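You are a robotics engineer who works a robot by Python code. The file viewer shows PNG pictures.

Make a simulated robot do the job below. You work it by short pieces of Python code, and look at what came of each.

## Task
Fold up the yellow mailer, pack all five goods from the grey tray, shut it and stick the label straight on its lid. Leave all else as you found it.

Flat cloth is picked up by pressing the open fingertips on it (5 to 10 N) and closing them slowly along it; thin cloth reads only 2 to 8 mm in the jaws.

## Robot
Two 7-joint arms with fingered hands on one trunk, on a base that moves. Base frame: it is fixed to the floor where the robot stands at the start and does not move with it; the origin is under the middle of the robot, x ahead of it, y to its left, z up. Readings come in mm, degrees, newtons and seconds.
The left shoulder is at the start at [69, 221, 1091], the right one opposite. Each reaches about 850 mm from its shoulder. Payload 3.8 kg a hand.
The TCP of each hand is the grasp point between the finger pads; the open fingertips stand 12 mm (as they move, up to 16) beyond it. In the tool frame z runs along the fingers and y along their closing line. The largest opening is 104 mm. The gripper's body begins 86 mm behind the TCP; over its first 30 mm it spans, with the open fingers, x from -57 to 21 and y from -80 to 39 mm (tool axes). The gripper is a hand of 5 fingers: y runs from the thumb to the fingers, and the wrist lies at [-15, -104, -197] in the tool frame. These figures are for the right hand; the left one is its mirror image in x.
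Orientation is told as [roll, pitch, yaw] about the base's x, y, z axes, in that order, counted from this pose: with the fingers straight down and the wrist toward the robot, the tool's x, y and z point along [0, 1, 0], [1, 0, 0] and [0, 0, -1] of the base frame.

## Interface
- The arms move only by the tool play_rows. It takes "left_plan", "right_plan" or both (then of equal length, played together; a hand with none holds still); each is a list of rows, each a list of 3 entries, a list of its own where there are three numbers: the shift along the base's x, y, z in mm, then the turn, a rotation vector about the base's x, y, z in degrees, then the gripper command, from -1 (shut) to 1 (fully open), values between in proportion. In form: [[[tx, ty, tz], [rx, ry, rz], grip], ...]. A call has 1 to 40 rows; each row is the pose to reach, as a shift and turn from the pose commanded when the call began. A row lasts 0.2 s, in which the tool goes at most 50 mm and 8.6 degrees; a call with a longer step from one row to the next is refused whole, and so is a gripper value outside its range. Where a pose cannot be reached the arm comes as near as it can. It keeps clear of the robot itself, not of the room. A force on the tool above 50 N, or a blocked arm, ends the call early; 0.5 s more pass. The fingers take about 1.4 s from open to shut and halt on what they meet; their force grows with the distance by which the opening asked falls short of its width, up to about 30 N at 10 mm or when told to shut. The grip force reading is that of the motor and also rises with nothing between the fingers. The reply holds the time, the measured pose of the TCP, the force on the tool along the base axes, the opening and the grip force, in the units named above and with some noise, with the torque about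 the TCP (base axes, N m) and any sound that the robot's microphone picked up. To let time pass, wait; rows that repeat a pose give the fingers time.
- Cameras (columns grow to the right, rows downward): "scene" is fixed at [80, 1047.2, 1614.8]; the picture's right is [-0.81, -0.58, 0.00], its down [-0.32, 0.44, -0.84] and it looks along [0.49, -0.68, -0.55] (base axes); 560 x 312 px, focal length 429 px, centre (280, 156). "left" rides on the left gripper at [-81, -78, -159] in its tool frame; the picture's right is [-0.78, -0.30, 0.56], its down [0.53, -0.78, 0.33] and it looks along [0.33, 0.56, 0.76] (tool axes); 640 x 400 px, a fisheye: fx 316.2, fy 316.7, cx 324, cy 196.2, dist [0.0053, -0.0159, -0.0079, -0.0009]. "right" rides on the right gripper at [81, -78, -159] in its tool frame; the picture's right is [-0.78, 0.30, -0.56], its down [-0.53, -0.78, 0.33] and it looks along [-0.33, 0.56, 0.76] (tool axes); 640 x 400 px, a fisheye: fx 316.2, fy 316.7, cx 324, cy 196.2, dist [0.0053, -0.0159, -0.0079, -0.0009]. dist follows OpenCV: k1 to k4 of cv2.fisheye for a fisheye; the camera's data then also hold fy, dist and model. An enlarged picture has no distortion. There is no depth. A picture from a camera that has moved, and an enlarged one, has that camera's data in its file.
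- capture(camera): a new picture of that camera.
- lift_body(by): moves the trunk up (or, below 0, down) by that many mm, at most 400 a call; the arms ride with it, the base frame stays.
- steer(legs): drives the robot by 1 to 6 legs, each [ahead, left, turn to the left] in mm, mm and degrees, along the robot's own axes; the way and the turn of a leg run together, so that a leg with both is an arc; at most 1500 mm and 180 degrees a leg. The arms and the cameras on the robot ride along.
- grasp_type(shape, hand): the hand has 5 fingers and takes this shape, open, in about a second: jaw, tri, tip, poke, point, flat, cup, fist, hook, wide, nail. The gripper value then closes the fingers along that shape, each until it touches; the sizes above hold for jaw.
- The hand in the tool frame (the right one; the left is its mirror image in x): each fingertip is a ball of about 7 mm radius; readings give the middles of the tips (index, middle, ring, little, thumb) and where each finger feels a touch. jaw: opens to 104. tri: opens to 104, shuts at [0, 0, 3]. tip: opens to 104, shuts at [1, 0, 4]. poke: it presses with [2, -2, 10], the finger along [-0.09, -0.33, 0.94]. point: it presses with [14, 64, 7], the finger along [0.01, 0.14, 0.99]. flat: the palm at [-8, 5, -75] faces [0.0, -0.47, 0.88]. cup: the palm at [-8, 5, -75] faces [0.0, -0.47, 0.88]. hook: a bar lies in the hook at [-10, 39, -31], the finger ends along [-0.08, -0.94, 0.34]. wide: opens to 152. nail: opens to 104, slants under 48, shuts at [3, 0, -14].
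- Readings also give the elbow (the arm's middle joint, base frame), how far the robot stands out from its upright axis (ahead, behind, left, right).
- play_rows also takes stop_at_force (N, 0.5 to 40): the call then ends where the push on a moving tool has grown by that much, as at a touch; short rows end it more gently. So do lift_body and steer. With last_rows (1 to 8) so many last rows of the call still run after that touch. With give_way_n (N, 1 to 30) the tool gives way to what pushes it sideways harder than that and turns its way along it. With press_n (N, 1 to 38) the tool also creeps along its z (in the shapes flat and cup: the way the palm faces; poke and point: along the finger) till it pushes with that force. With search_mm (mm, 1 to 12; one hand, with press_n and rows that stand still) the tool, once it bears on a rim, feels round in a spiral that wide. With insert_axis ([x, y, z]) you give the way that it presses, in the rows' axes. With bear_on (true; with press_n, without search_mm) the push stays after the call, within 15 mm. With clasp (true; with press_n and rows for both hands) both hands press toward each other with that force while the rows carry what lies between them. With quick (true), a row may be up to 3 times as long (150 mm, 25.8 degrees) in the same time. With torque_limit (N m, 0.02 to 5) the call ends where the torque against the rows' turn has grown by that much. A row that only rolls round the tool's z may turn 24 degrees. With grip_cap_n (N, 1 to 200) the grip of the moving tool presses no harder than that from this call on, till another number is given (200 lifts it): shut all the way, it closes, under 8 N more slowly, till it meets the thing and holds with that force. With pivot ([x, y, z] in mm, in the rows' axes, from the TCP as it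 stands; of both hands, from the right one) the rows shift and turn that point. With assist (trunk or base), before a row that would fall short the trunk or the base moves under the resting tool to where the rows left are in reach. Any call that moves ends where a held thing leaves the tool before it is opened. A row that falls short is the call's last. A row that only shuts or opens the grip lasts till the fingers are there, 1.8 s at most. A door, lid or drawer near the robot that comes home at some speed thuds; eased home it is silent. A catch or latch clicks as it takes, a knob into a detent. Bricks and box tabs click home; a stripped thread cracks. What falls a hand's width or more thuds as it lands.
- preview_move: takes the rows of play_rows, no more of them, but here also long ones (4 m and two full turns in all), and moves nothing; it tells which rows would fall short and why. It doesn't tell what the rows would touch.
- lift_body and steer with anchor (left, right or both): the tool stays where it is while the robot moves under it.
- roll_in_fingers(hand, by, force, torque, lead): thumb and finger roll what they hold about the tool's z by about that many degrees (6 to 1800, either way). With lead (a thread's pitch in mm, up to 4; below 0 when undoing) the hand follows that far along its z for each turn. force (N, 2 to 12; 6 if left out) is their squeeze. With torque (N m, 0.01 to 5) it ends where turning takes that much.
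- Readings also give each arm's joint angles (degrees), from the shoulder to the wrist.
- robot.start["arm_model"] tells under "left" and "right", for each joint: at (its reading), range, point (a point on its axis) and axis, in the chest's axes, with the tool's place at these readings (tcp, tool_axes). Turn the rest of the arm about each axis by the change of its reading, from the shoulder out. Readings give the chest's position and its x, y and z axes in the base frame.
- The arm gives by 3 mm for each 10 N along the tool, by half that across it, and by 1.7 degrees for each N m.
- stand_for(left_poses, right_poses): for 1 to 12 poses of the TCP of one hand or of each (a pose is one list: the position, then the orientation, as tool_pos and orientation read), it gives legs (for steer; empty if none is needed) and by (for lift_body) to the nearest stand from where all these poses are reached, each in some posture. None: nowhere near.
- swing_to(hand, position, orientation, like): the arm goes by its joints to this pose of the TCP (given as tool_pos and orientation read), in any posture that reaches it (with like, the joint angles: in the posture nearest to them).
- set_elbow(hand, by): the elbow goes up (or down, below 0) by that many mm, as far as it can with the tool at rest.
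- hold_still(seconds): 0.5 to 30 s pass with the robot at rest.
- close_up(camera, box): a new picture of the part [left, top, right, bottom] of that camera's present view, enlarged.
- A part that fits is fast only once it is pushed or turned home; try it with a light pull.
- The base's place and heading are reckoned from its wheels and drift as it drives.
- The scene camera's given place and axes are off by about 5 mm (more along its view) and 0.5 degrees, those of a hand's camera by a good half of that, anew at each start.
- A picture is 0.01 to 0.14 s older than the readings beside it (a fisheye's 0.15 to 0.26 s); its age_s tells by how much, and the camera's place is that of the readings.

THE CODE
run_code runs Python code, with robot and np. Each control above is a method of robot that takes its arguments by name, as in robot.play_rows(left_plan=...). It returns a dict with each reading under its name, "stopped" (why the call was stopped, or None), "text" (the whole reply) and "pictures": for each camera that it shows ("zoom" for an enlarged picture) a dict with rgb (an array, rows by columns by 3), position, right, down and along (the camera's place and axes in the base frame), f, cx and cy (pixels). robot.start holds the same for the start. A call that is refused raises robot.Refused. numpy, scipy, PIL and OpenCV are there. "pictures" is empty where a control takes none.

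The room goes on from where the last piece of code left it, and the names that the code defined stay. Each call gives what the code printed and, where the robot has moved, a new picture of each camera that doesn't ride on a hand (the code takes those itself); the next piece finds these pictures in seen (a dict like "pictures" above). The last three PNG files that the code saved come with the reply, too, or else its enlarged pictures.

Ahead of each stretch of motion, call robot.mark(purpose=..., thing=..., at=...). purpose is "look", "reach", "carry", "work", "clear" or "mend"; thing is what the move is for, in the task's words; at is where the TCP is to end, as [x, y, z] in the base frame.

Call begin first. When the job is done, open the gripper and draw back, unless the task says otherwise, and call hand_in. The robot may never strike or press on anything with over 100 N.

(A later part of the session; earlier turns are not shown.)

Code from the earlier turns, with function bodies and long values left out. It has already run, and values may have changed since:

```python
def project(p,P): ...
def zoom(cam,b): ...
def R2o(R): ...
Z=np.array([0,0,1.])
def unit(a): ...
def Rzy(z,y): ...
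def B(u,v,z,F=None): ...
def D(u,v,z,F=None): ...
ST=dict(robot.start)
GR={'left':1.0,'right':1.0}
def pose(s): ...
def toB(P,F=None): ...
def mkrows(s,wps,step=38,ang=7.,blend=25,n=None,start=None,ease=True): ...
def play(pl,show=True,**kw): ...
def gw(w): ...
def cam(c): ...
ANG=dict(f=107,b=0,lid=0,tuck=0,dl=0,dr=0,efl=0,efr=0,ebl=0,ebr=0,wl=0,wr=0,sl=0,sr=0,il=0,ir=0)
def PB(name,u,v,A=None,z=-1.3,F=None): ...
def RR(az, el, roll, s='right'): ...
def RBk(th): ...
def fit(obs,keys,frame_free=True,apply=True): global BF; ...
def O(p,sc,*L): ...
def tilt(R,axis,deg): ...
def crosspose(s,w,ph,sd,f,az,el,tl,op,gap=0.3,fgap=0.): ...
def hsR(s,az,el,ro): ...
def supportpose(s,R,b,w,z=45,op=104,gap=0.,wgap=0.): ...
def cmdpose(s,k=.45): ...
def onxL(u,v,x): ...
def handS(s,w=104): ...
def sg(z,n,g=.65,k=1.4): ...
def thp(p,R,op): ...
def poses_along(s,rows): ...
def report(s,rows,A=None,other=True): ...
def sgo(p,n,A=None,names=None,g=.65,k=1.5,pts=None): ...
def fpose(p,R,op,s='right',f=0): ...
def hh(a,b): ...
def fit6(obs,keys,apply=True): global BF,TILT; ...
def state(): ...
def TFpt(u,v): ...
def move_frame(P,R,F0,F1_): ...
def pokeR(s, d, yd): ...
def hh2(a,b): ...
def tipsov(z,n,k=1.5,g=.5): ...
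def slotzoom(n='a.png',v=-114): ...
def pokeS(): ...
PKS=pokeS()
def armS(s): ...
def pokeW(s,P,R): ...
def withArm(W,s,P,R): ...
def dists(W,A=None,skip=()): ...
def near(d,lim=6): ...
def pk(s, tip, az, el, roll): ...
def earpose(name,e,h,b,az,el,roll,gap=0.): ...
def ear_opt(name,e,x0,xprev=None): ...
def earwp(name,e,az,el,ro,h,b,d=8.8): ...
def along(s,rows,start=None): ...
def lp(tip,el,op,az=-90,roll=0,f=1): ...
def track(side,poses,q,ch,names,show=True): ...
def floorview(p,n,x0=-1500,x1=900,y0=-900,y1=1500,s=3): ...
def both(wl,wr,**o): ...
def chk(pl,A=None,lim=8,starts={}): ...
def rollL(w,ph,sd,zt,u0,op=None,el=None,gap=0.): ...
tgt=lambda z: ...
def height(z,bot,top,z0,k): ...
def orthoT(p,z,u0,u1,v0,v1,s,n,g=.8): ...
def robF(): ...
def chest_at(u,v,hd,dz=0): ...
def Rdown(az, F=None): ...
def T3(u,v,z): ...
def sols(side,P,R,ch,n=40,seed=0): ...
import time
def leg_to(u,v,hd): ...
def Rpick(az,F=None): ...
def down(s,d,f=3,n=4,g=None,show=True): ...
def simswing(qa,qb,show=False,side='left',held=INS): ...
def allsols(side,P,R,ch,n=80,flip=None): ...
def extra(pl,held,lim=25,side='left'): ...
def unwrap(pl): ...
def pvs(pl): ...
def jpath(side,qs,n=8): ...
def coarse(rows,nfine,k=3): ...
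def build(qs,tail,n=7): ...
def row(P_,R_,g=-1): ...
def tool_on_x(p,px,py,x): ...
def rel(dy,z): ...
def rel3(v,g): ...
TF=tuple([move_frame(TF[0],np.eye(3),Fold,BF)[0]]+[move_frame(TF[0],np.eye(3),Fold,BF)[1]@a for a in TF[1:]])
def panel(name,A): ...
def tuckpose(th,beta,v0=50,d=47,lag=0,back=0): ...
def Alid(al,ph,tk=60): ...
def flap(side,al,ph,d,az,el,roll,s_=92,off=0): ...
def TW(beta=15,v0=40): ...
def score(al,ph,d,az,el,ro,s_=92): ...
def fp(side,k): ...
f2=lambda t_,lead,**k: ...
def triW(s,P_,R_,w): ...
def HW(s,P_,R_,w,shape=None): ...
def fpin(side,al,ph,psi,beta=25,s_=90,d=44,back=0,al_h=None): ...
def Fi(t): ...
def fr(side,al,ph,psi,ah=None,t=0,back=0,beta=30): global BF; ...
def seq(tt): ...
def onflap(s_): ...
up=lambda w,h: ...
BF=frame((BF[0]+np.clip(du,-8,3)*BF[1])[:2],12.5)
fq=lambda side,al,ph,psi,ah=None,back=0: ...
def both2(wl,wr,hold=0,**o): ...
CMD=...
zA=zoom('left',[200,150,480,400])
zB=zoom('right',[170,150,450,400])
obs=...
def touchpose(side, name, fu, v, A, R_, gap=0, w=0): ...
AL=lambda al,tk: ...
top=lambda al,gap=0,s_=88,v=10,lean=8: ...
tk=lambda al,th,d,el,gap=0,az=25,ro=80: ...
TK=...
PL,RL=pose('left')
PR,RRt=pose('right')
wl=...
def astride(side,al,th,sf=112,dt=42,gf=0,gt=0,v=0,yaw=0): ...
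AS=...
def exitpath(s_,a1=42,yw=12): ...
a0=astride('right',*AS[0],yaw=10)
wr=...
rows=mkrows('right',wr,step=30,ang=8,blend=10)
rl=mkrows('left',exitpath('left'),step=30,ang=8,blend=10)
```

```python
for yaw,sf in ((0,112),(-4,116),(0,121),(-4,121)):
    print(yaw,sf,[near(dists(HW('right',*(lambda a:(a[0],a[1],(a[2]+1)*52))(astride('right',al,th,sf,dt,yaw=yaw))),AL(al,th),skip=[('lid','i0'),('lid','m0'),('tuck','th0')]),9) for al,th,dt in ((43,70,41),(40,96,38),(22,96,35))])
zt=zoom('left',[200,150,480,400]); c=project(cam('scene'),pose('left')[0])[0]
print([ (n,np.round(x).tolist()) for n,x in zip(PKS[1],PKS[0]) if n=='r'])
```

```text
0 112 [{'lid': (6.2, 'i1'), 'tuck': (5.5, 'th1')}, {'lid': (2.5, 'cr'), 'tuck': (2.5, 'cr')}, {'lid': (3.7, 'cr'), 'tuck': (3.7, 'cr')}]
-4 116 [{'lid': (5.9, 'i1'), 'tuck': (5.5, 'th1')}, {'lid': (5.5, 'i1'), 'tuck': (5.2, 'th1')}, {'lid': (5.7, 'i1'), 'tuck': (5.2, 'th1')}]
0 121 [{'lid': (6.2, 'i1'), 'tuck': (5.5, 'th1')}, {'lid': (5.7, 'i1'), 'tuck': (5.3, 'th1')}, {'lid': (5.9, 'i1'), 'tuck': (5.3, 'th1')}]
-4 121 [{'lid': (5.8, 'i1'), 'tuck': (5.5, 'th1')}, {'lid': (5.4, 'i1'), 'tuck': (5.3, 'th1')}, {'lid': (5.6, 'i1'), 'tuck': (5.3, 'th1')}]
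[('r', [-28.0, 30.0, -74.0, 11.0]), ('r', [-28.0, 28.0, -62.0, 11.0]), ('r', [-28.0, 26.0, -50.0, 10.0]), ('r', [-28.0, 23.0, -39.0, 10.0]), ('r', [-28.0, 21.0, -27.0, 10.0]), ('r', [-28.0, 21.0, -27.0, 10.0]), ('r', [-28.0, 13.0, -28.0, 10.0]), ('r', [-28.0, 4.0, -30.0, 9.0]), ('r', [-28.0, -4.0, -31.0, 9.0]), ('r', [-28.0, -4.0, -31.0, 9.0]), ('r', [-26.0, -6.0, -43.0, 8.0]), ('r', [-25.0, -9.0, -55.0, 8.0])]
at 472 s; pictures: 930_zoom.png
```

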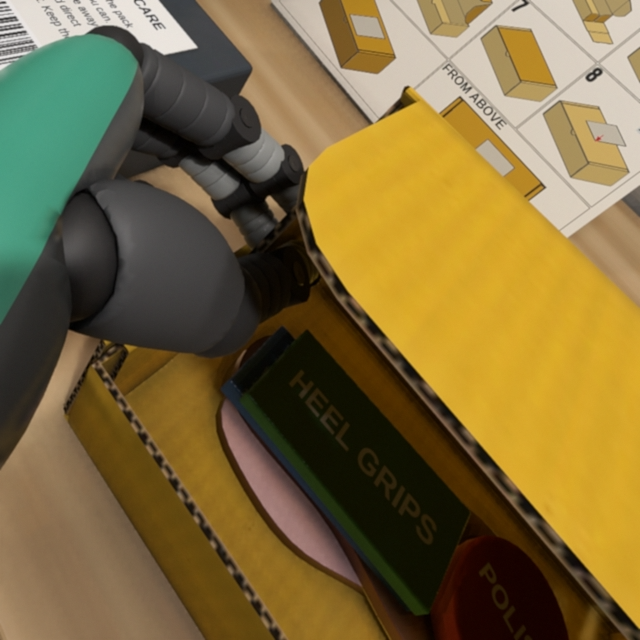

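```python
a0=astride('right',47.6,38,119,46,10,12)
wr=exitpath('right')+[(B(-22,-150,215),tilt(tilt(a0[1],BF[2],-35),Z,-15),gw(55)),(a0[0]+Z*22-45*BF[2],tilt(a0[1],BF[2],-8),a0[2]),a0]
rr=[[[0,0,0],[0,0,0],gw(10)]]; GR['right']=gw(10)
rr+=mkrows('right',wr,step=32,ang=8,blend=10,start=CMD['right'])
rl=[[(BF[2]*3).round(2).tolist(),[0,0,0],-1]]*len(rr)
pl={'left_plan':rl,'right_plan':rr}; t=pvs(pl); print(len(rr),t)
if t.startswith('every'):
    robot.mark(purpose='reach',thing="mailer's lid and tuck flap",at=np.round(a0[0]).tolist())
    play(pl,grip_cap_n=9); CMD['left']=(CMD['left'][0]+3*BF[2],CMD['left'][1])
else: GR['right']=-1
time.sleep(.3); pL=cam('left'); pR=cam('right'); sgo(pL,'a.png',names=['lid','tuck','f','dl','wl']); sgo(pR,'b.png',names=['lid','tuck','f','dr','wr'])
```

```text
20 every row is in reach
t 476.8 stopped: None | left joints allow a turn about the tool's z of: [130.0, -50.0] / right joints allow a turn about the tool's z of: [50.0, -80.0]
  L [555.7, 341.7, 963.6] [-61.8, -0.7, 76.6] F [0.3, 1.5, 2.4] w 0.5 g 9.4 elb [ 219.  580. 1020.] q [78, 46, -80, 130, 5, -99, 160]
     left_touch [[-10.7, 2.2, 5.2], [8.5, -0.3, 6.1], None, None, [0.7, -3.7, 0.1]]
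  R [583.0, 236.0, 1046.1] [-0.2, 26.3, 12.9] F [0.2, 0.6, 0.8] w 68.5 g 0.0 elb [ 422.  -53. 1166.] q [112, 10, -78, 63, 85, -101, 50]
at 477 s; pictures: scene, a.png, b.png
```

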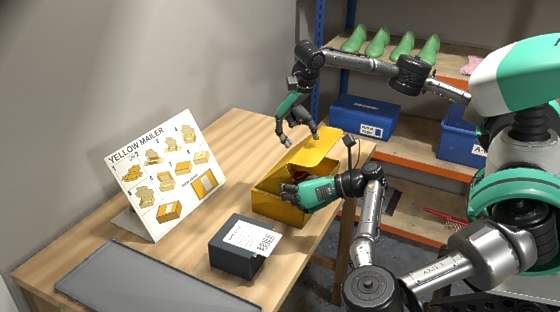

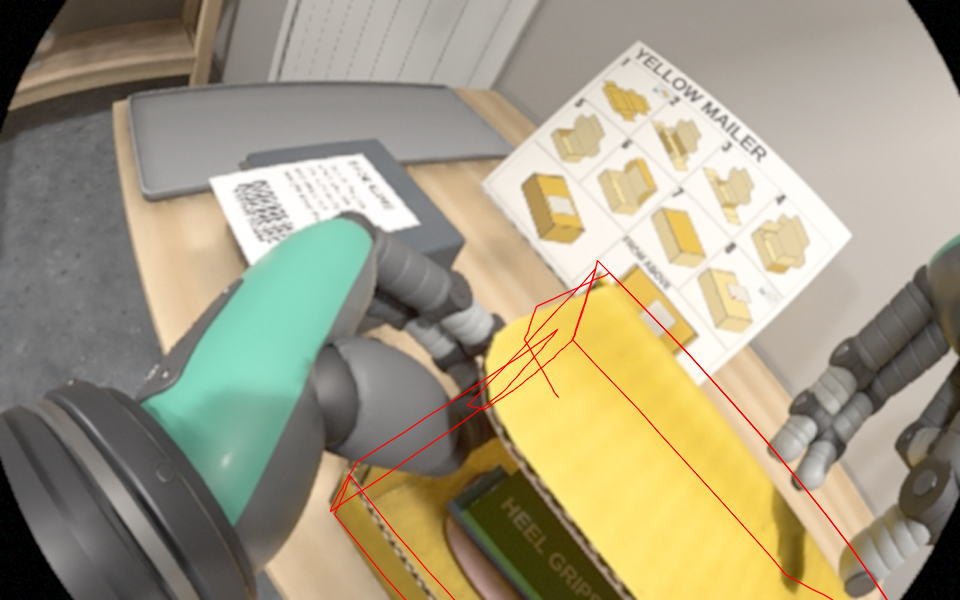

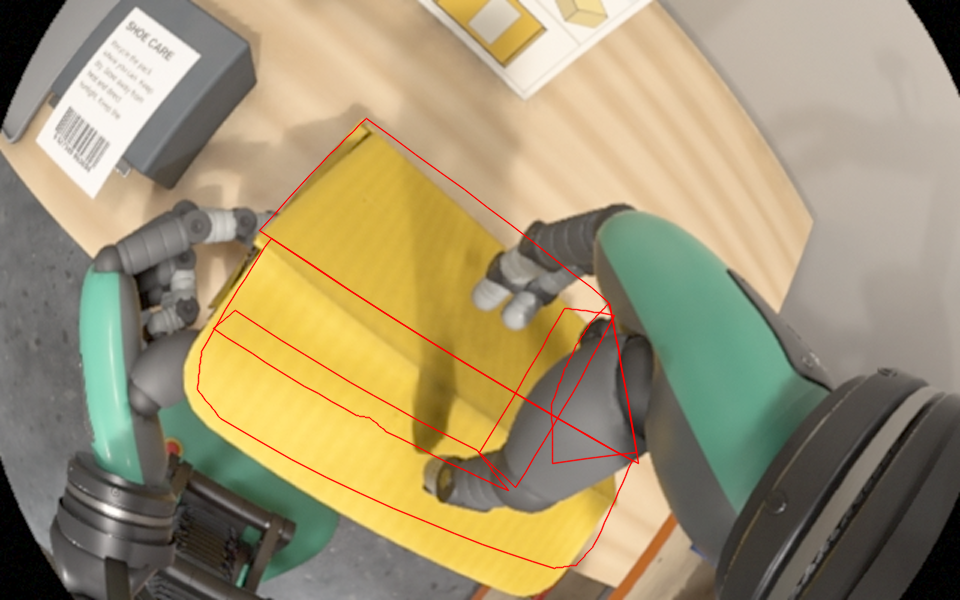

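```python
zB=zoom('right',[110,60,450,400]); sg(zB,'b.png',g=.9,k=1.5); zA=zoom('left',[200,150,480,400]); sg(zA,'a.png',g=.8,k=1.5)
zs=zoom('scene',[235,115,355,235]); sg(zs,'c.png',g=.8,k=1.6)
```

```text
at 477 s; pictures: b.png, a.png, c.png
```

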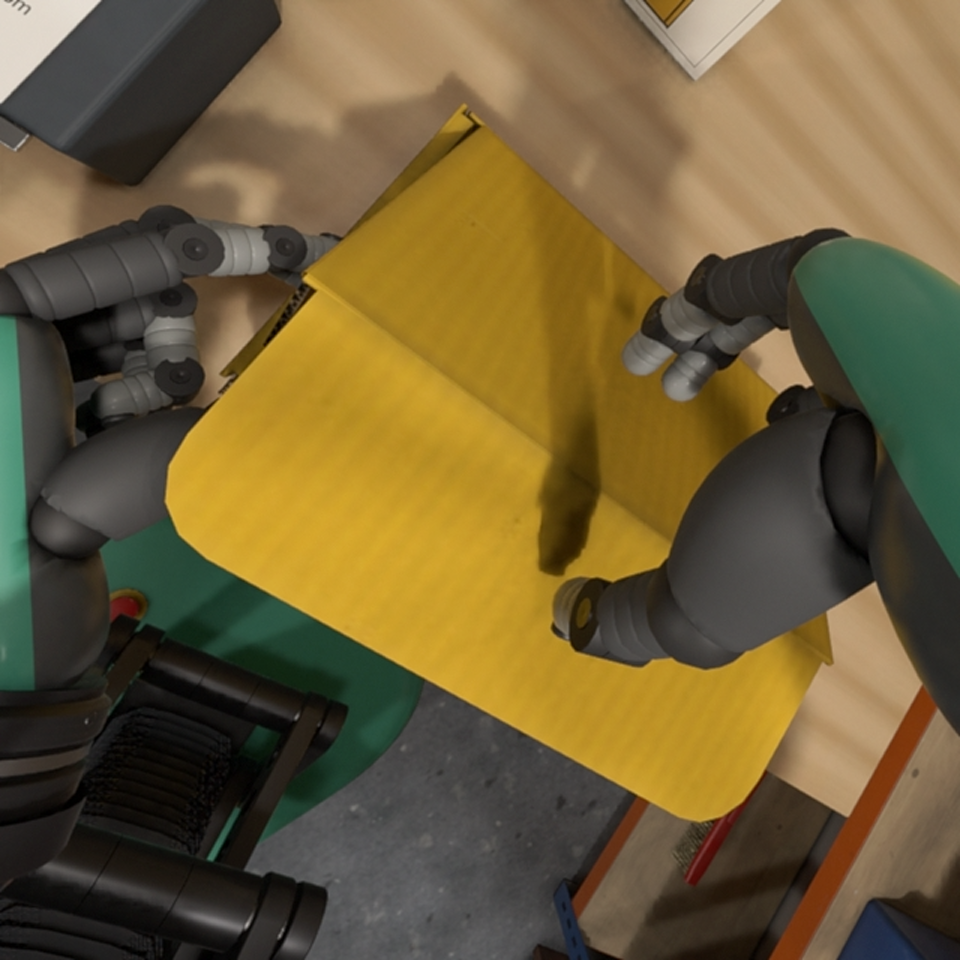

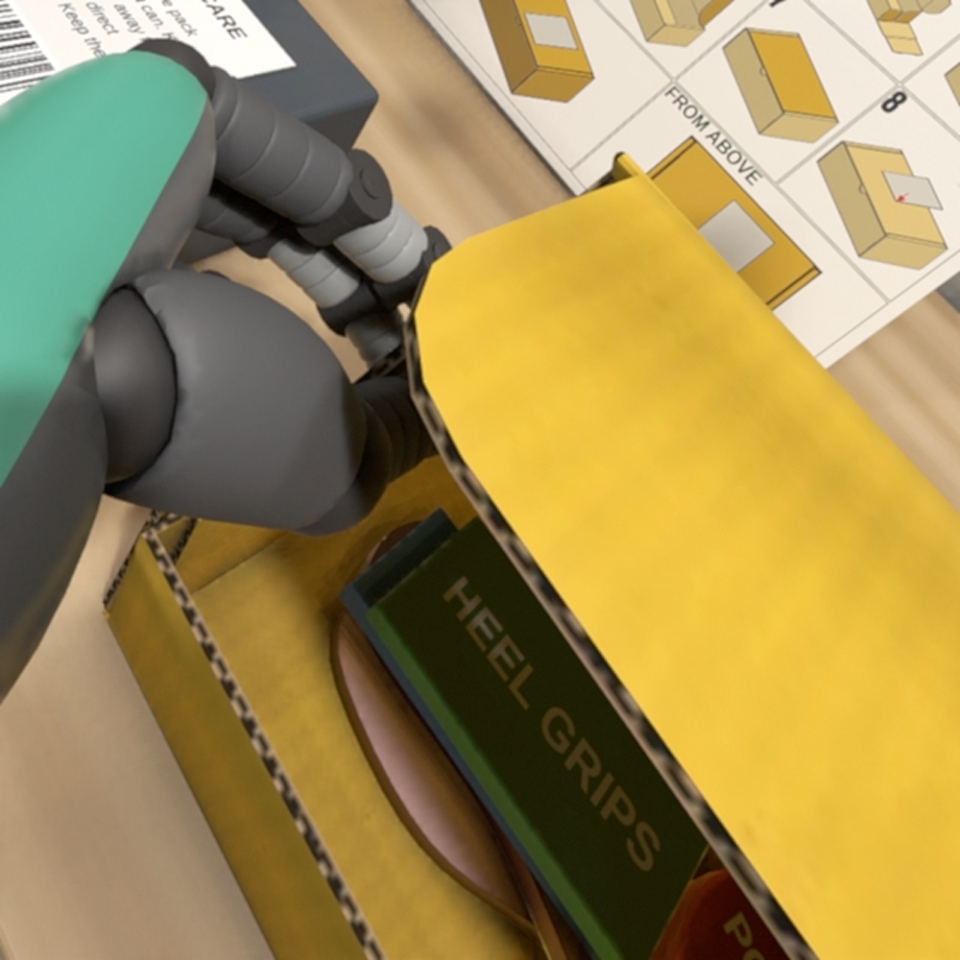

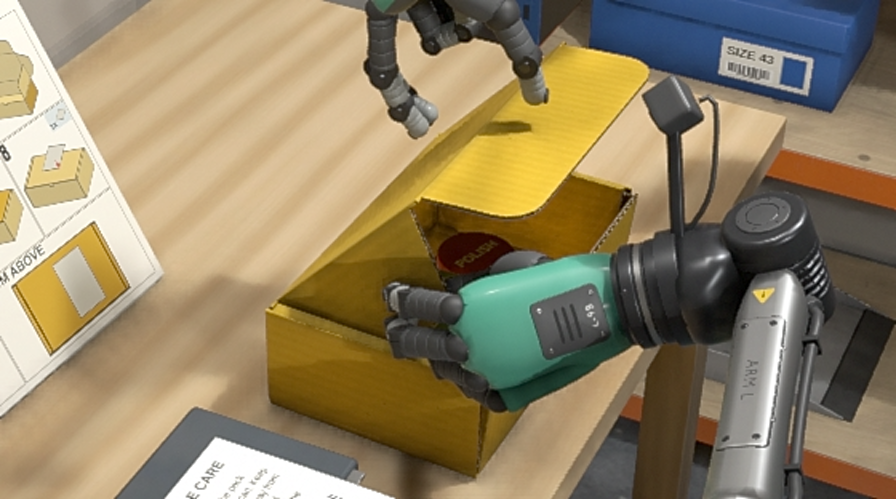

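```python
obs=O(zA,1.5,('lid',294,110,622,154,-2.6),('tuck',345,104.5,466,239,-2.6),('tuck',358,99,432,265,-2.6),('tuck',363,86,422,382,-2.6),('f',-149,117,149,534,-1.3),('base',-75,121,104,608,-2.5),('base',-75,121,155,510,76))
obs+=O(zB,1.5,('lid',294,110,303,277,-2.6),('lid',294,-110,833,664,-2.6),('base',75.5,121,465,104,76),('base',-75,121,222,374,76),('tuck',358,99,166,503,-2.6),('tuck',363,86,177,535,-2.6),('tuck',363,-86,672,815,-2.6),('tuck',358,-99,702,822,-2.6),('tuck',345,-104.5,745,802,-2.6),('b',149.5,117,484,124,-2.6))
fit(obs,['f','b','lid','tuck']); print('alpha',180-ANG['b']-ANG['lid'],toB(BF[0],TF))
sgo(zA,'a.png',k=1.2,names=['lid','tuck','f','dl','wl']); sgo(zB,'b.png',k=1.2,names=['lid','tuck','f','b','wl'])
print(near(dists(HW('right',*pose('right'),68)),30),near(dists(HW('left',*pose('left'),2)),15))
```

```text
frame [590.6 230.    6.2] {'f': np.float64(84.8), 'b': np.float64(88.1), 'lid': np.float64(44.4), 'tuck': np.float64(45.4)} res mm [2.7 3.2 5.2 2.4 3.7 2.2 6.9 3.4 2.6 4.2 2.4 0.6 7.9 3.7 4.4 3.6 4.7]
alpha 47.57981970283425 [ 120.5  397.3 -853.5]
{'lid': (19.9, 'i0'), 'tuck': (18.4, 'th0')} {'f': (12.9, 'cl'), 'dl': (-7.1, 'th0'), 'efl': (14.1, 'cl'), 'wl': (9.3, 'cl'), 'il': (12.7, 'cl')}
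at 477 s; pictures: a.png, b.png
```

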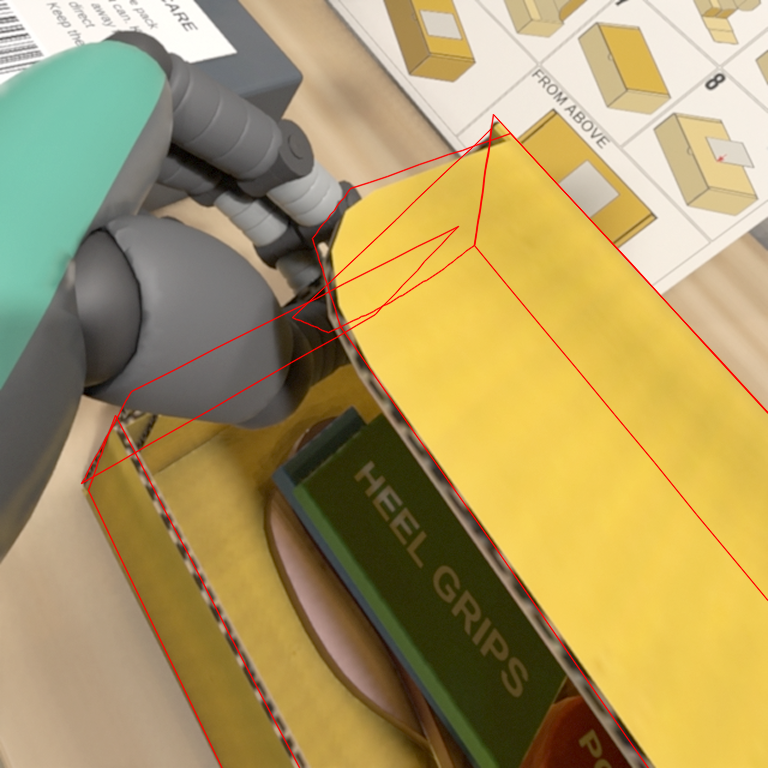

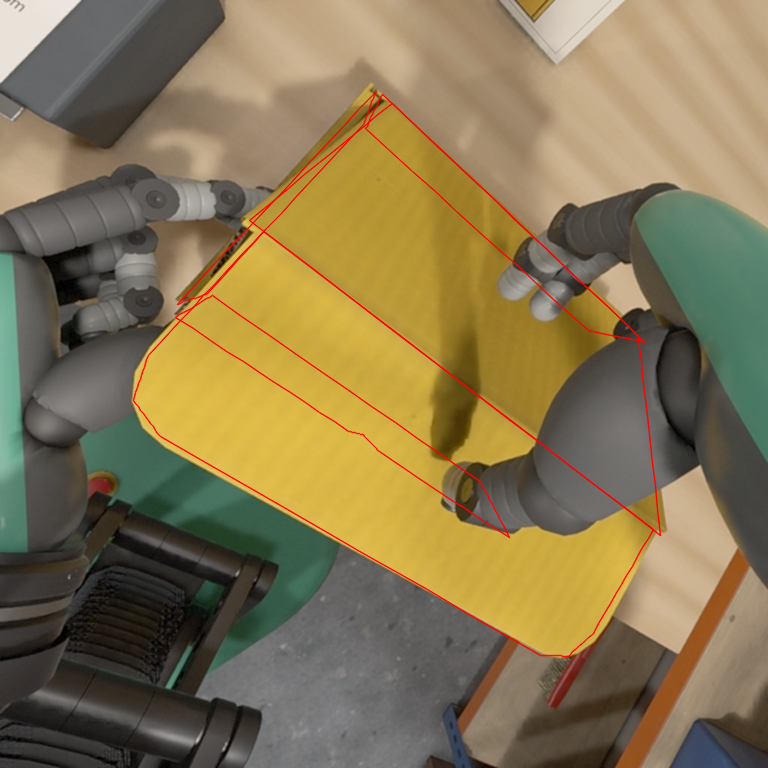

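```python
ANG.update(b=87,lid=45.4,tuck=44)
a1=astride('right',47.6,44,119,46,5,6); a2=astride('right',46.5,47,119,46,0,0)
pl={'right_plan':mkrows('right',[a1,a2],step=9,ang=4,blend=1)}; pl['right_plan']+=[pl['right_plan'][-1]]*2
robot.mark(purpose='work',thing="mailer's lid and tuck flap",at=np.round(a2[0]).tolist())
play(pl,grip_cap_n=200,stop_at_force=10); CMD['right']=a2[:2]
wl=exitpath('left'); wl=[(wl[0][0],wl[0][1],gw(28))]+wl[1:]
rl=[[[0,0,0],[0,0,0],gw(12)]]; g0=GR['left']; GR['left']=gw(12); rl+=mkrows('left',wl,step=26,ang=8,blend=10,start=CMD['left']); GR['left']=g0
pl={'left_plan':rl}; print([near(dists(HW('left',*a),AL(46.5,47)),8) for a in along('left',rl,CMD['left'])]); t=pvs(pl); print(t)
time.sleep(.3); pR=cam('right'); sgo(pR,'b.png',A=AL(46.5,47),names=['lid','tuck','f','dr','wr'])
```

```text
t 478.8 stopped: None | right joints allow a turn about the tool's z of: [70.0, -120.0]
  L [557.6, 341.6, 962.1] [-61.7, -0.7, 76.6] F [-1.2, 0.4, 0.5] w 0.0 g 8.9 elb [ 221.  579. 1020.] q [78, 46, -79, 130, 5, -99, 159]
     left_mean force [-1.27, -0.06, 0.29]
     left_touch [[-8.3, 1.9, 5.1], [8.0, -1.4, 4.6], None, None, [1.4, -4.6, 0.6]]
  R [558.9, 227.2, 1034.4] [0.0, 17.1, 6.3] F [1.1, 0.1, 3.0] w 61.0 g 0.0 elb [ 426.  -99. 1163.] q [113, 19, -80, 84, 81, -98, 68]
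     right_mean force [1.18, -0.14, 2.89]
     right_touch [None, [-9.2, 35.9, 11.6], None, None, None]
[{'dl': (-1.0, 'th0')}, {'dl': (2.3, 'th0')}, {'dl': (4.7, 'th0')}, {}, {}, {}, {}, {}]
every row is in reach
at 479 s; pictures: scene, b.png
```

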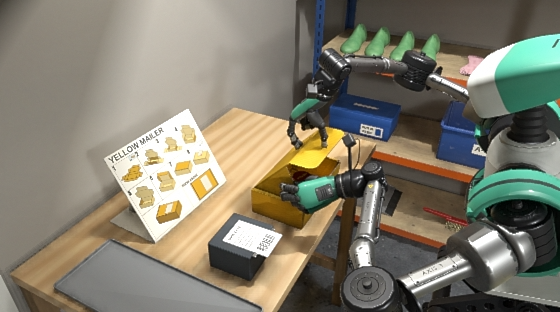

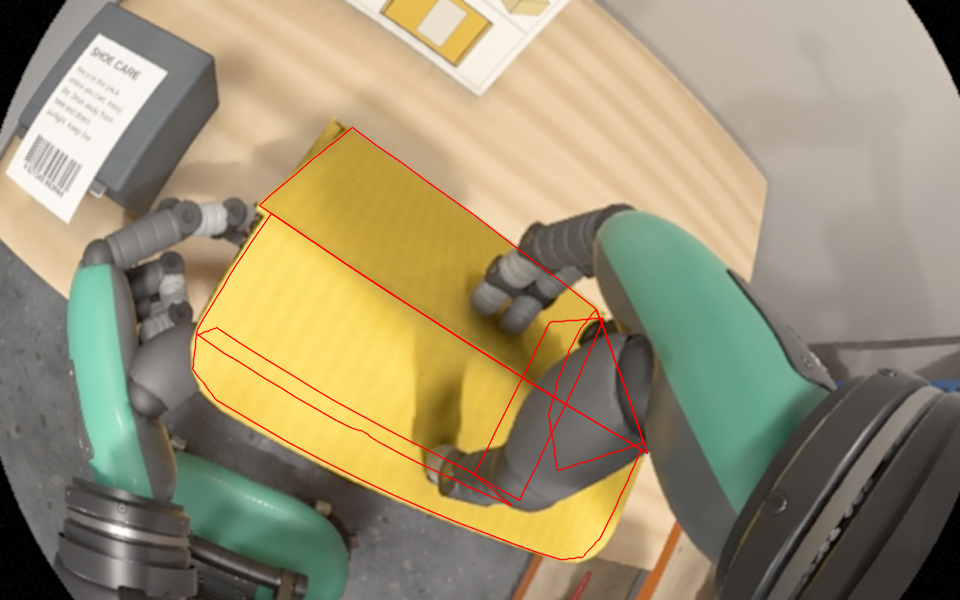

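```python
robot.mark(purpose='clear',thing="mailer's dust flap",at=np.round(wl[-1][0]).tolist())
play(pl); time.sleep(.3)
pL=cam('left'); pR=cam('right'); sgo(pL,'a.png',A=AL(46.5,47),names=['lid','tuck','f','dl','wl']); sgo(pR,'b.png',A=AL(46.5,47),names=['lid','tuck','f','dr','wr'])
```

```text
t 482.2 stopped: None | left joints allow a turn about the tool's z of: [60.0, -80.0]
  L [513.5, 407.5, 983.1] [-46.2, 4.7, 51.3] F [-0.5, 0.3, 0.5] w 26.6 g 0.0 elb [  86.  641. 1086.] q [85, 77, -70, 135, 47, -64, 124]
  R [558.6, 226.6, 1033.8] [0.0, 17.2, 6.3] F [0.1, -0.1, 1.7] w 61.4 g 0.1 elb [ 426.  -99. 1163.] q [113, 20, -80, 84, 81, -98, 68]
     right_touch [None, [-12.0, 36.5, 12.6], None, None, None]
at 482 s; pictures: scene, a.png, b.png
```

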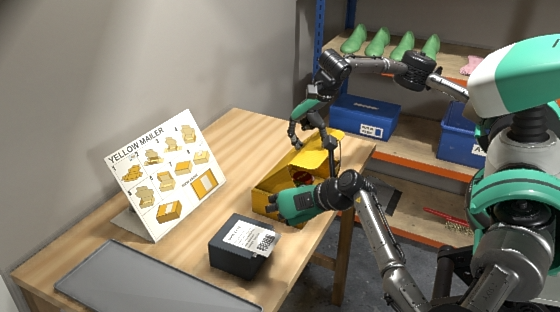

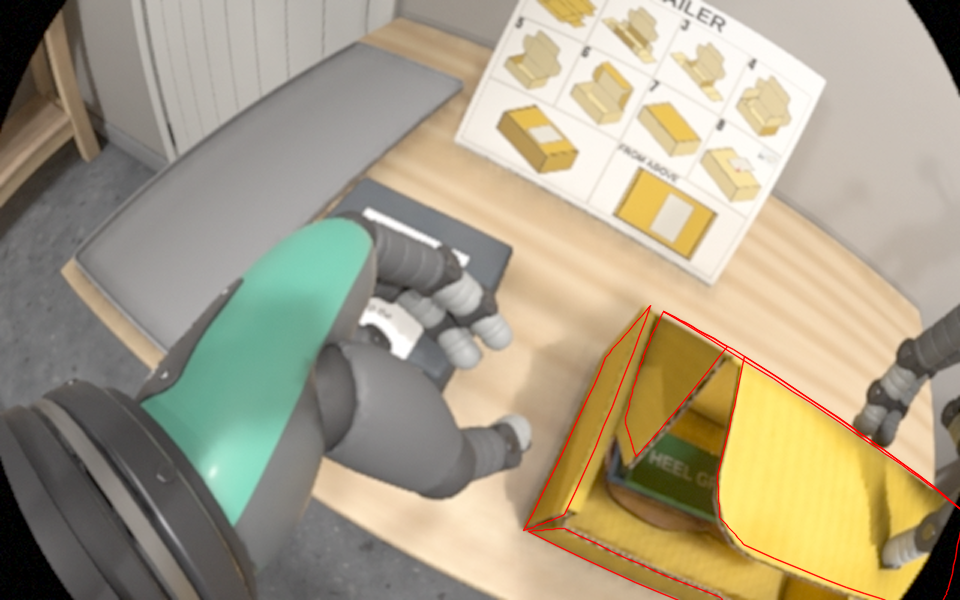

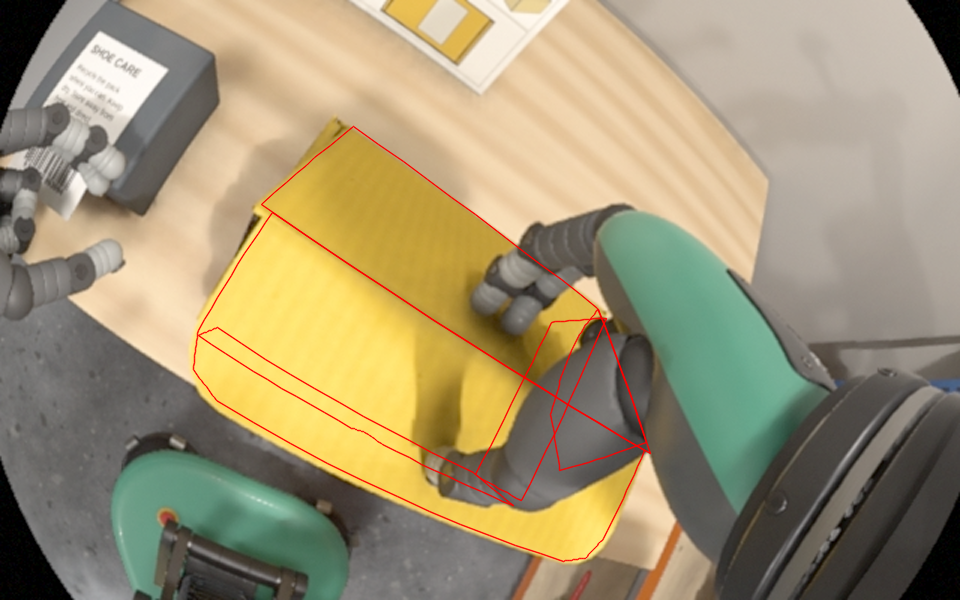

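```python
from scipy.optimize import brentq
def ast2(al,th,dt,w=44,gt=0,gf=0):
    sf=brentq(lambda s:(astride('right',al,th,s,dt,gf,gt)[2]+1)*52-w,80,143); a=astride('right',al,th,sf,dt,gf,gt,yaw=-2); return (a[0],a[1],gw(w)),sf
for k in [(46,46,34),(45,60,36),(44,74,37),(42,86,37),(40,98,37),(30,98,36),(22,97,35)]:
    a,sf=ast2(*k); print(k,round(sf),np.round(toB(a[0])),near(dists(HW('right',a[0],a[1],44),AL(*k[:2]),skip=[('lid','i0'),('lid','m0'),('tuck','th0')]),9))
a,_=ast2(46,46,34,gt=2)
pl={'right_plan':mkrows('right',[a],n=3,ease=False,start=CMD['right'])}
robot.mark(purpose='work',thing="mailer's tuck flap",at=np.round(ast2(40,98,37)[0][0]).tolist())
play(pl,grip_cap_n=6); CMD['right']=a[:2]
print(ST['right_fingertips'])
if abs(ST['right_width']-44)<4:
    W=[ast2(*k)[0] for k in [(45.5,53,35),(45,60,36),(44,74,37),(42,86,37),(40,98,37)]]
    pl={'right_plan':mkrows('right',W,step=7,ang=5,blend=1,start=CMD['right'])}; pl['right_plan']+=[pl['right_plan'][-1]]*2
    t=pvs(pl); print(t)
    if t.startswith('every'):
        play(pl,stop_at_force=14)
        if not ST['stopped']: CMD['right']=W[-1][:2]
time.sleep(.3); pL=cam('left'); pR=cam('right'); sgo(pL,'a.png',A=AL(40,98),names=['lid','tuck','f','dl','wl']); sgo(pR,'b.png',A=AL(40,98),names=['lid','tuck','f','dr','wr'])
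```

```text
(46, 46, 34) 123 [-27.   0. 181.] {'lid': (6.4, 'i1'), 'tuck': (5.4, 'th1')}
(45, 60, 36) 125 [-32.   0. 175.] {'lid': (6.3, 'i1'), 'tuck': (5.4, 'th1')}
(44, 74, 37) 124 [-34.   0. 168.] {'lid': (6.1, 'i1'), 'tuck': (5.4, 'th1')}
(42, 86, 37) 120 [-34.   0. 159.] {'lid': (5.9, 'i1'), 'tuck': (5.4, 'th1')}
(40, 98, 37) 115 [-33.   0. 150.] {'lid': (4.4, 'cr'), 'tuck': (4.4, 'cr')}
(30, 98, 36) 113 [-44.   0. 130.] {'lid': (4.2, 'cr'), 'tuck': (4.2, 'cr')}
(22, 97, 35) 113 [-50.   0. 113.] {'lid': (4.6, 'cr'), 'tuck': (4.6, 'cr')}
t 483.3 stopped: None | right joints allow a turn about the tool's z of: [60.0, -120.0]
  L [513.9, 407.5, 983.3] [-46.2, 4.7, 51.3] F [-1.4, 0.0, -0.5] w 26.6 g 0.1 elb [  86.  641. 1086.] q [85, 77, -70, 135, 47, -64, 124]
  R [562.2, 228.4, 1035.4] [-1.8, 20.2, 6.4] F [2.2, 0.3, 1.7] w 39.5 g 2.8 elb [ 426.  -82. 1168.] q [113, 17, -80, 79, 83, -100, 64]
     right_touch [[11.6, 26.4, 11.1], [-3.9, 25.8, 10.3], None, None, [4.4, -27.4, 12.1]]
[[8.5, 28.0, 4.1], [-8.4, 27.6, 4.2], [-25.2, -6.7, -61.9], [-35.7, -7.7, -66.4], [0.7, -24.3, 4.2]]
at 483 s; pictures: scene, a.png, b.png
```

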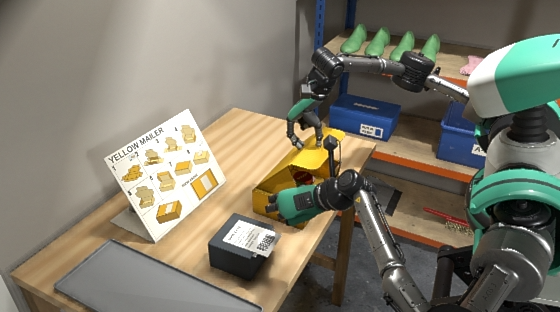

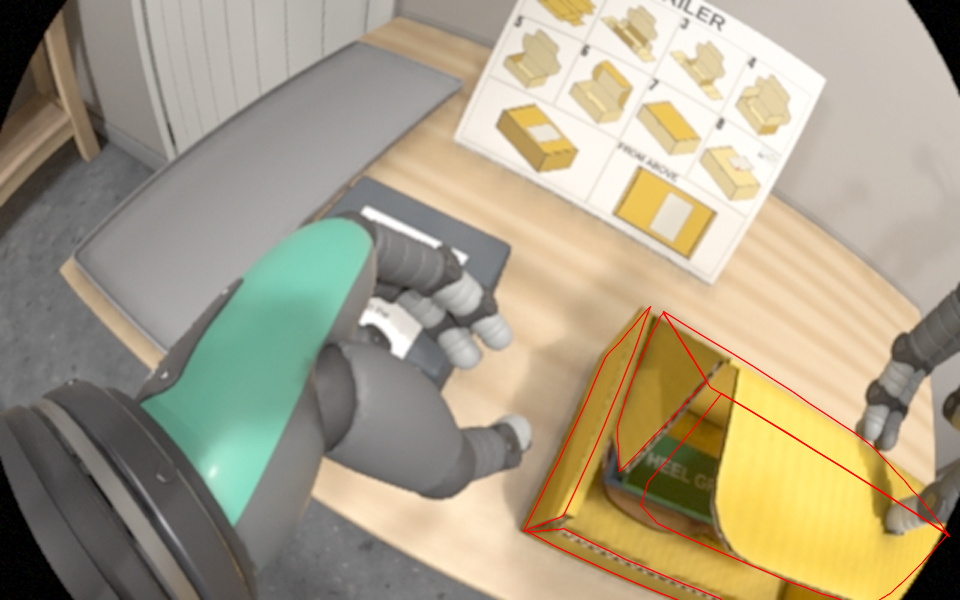

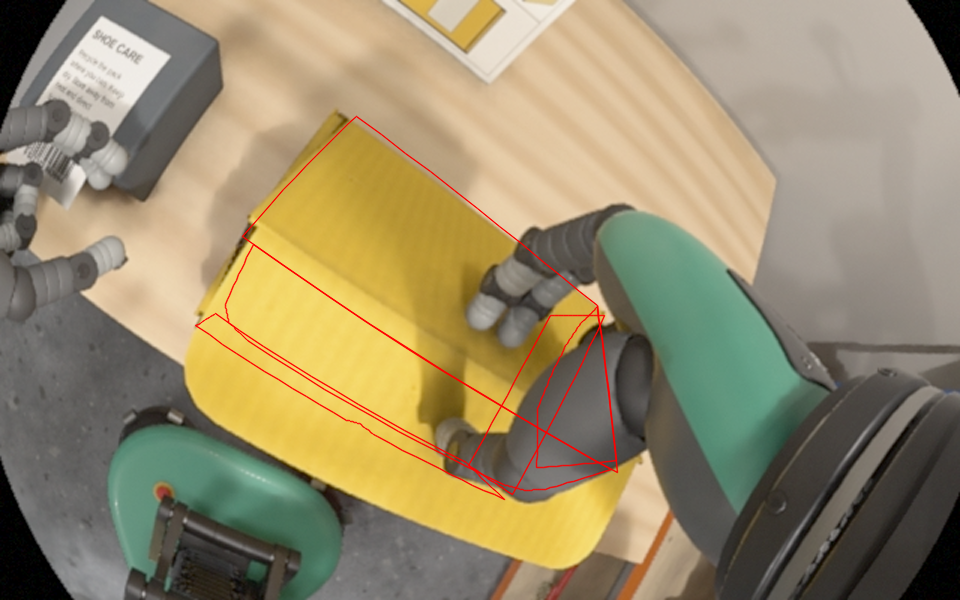

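```python
GR['right']=gw(48)
W=[ast2(*k,w=48)[0] for k in [(45.5,53,35),(45,60,36),(44,74,37),(42,86,37),(40,98,37)]]
for k,a in zip([(42,86),(40,98)],W[-2:]): print(near(dists(HW('right',a[0],a[1],48),AL(*k),skip=[('lid','i0'),('lid','m0'),('tuck','th0')]),9))
pl={'right_plan':mkrows('right',W,step=7,ang=5,blend=1,start=CMD['right'])}; pl['right_plan']+=[pl['right_plan'][-1]]*2
t=pvs(pl); print(t)
if t.startswith('every'):
    play(pl,stop_at_force=14)
    if not ST['stopped']: CMD['right']=W[-1][:2]
print(ST['right_fingertips'])
time.sleep(.3); pL=cam('left'); pR=cam('right'); sgo(pL,'a.png',A=AL(40,98),names=['lid','tuck','f','dl','wl']); sgo(pR,'b.png',A=AL(40,98),names=['lid','tuck','f','dr','wr'])
```

```text
{'lid': (6.0, 'i1'), 'tuck': (5.3, 'th1')}
{'lid': (2.2, 'cr'), 'tuck': (2.2, 'cr')}
every row is in reach
t 485.9 stopped: None | right joints allow a turn about the tool's z of: [120.0, -200.0]
  L [513.4, 407.5, 983.6] [-46.2, 4.7, 51.3] F [0.1, 0.2, 0.4] w 26.6 g 0.1 elb [  87.  644. 1088.] q [84, 77, -70, 135, 46, -63, 124]
     left_mean force [-0.09, -0.11, -0.02]
  R [559.3, 226.8, 1003.3] [-2.1, -8.9, 6.3] F [-1.7, -0.9, 3.5] w 48.2 g 0.0 elb [ 422. -124. 1164.] q [112, 25, -89, 108, 56, -92, 86]
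     right_mean force [-1.63, 0.21, 3.26]
     right_touch [None, None, None, None, [0.2, -29.6, 8.3]]
[[9.1, 30.5, 4.2], [-9.1, 30.6, 4.2], [-24.8, -6.5, -56.4], [-37.2, -7.3, -62.2], [-0.2, -32.8, 3.7]]
at 486 s; pictures: scene, a.png, b.png
```

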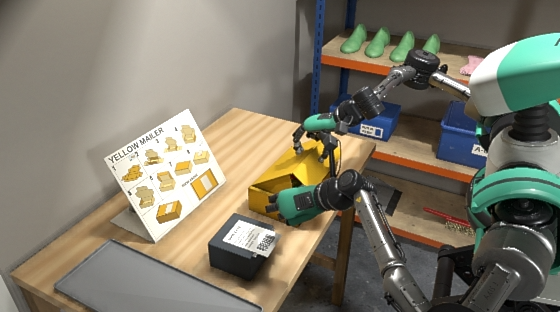

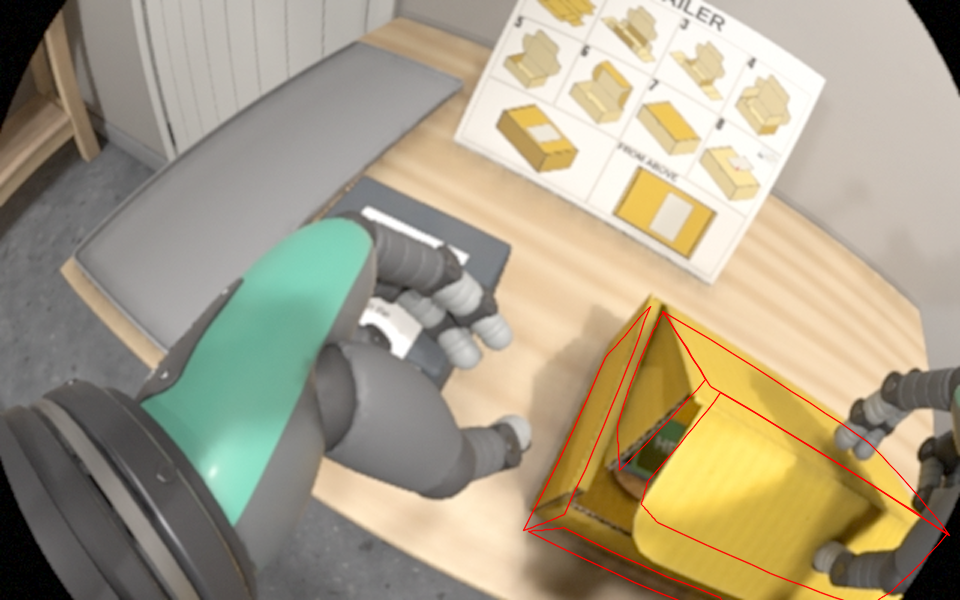

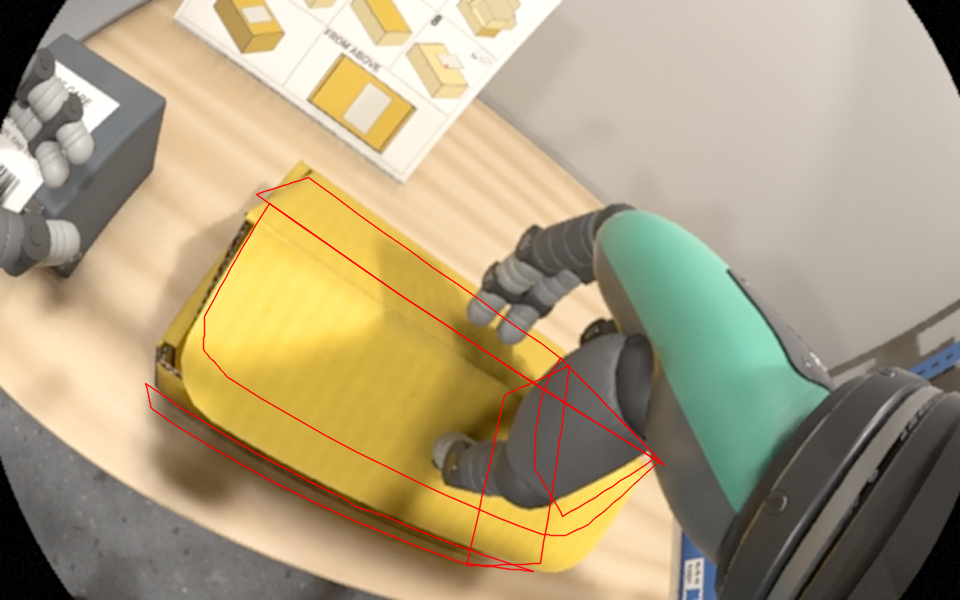

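```python
zA=zoom('left',[330,170,600,400]); sg(zA,'a.png',g=.8,k=1.5); zB=zoom('right',[85,90,445,400]); sg(zB,'b.png',g=.9,k=1.5)
zs=zoom('scene',[235,115,355,235]); sg(zs,'c.png',g=.8,k=1.6)
```

```text
at 486 s; pictures: a.png, b.png, c.png
```

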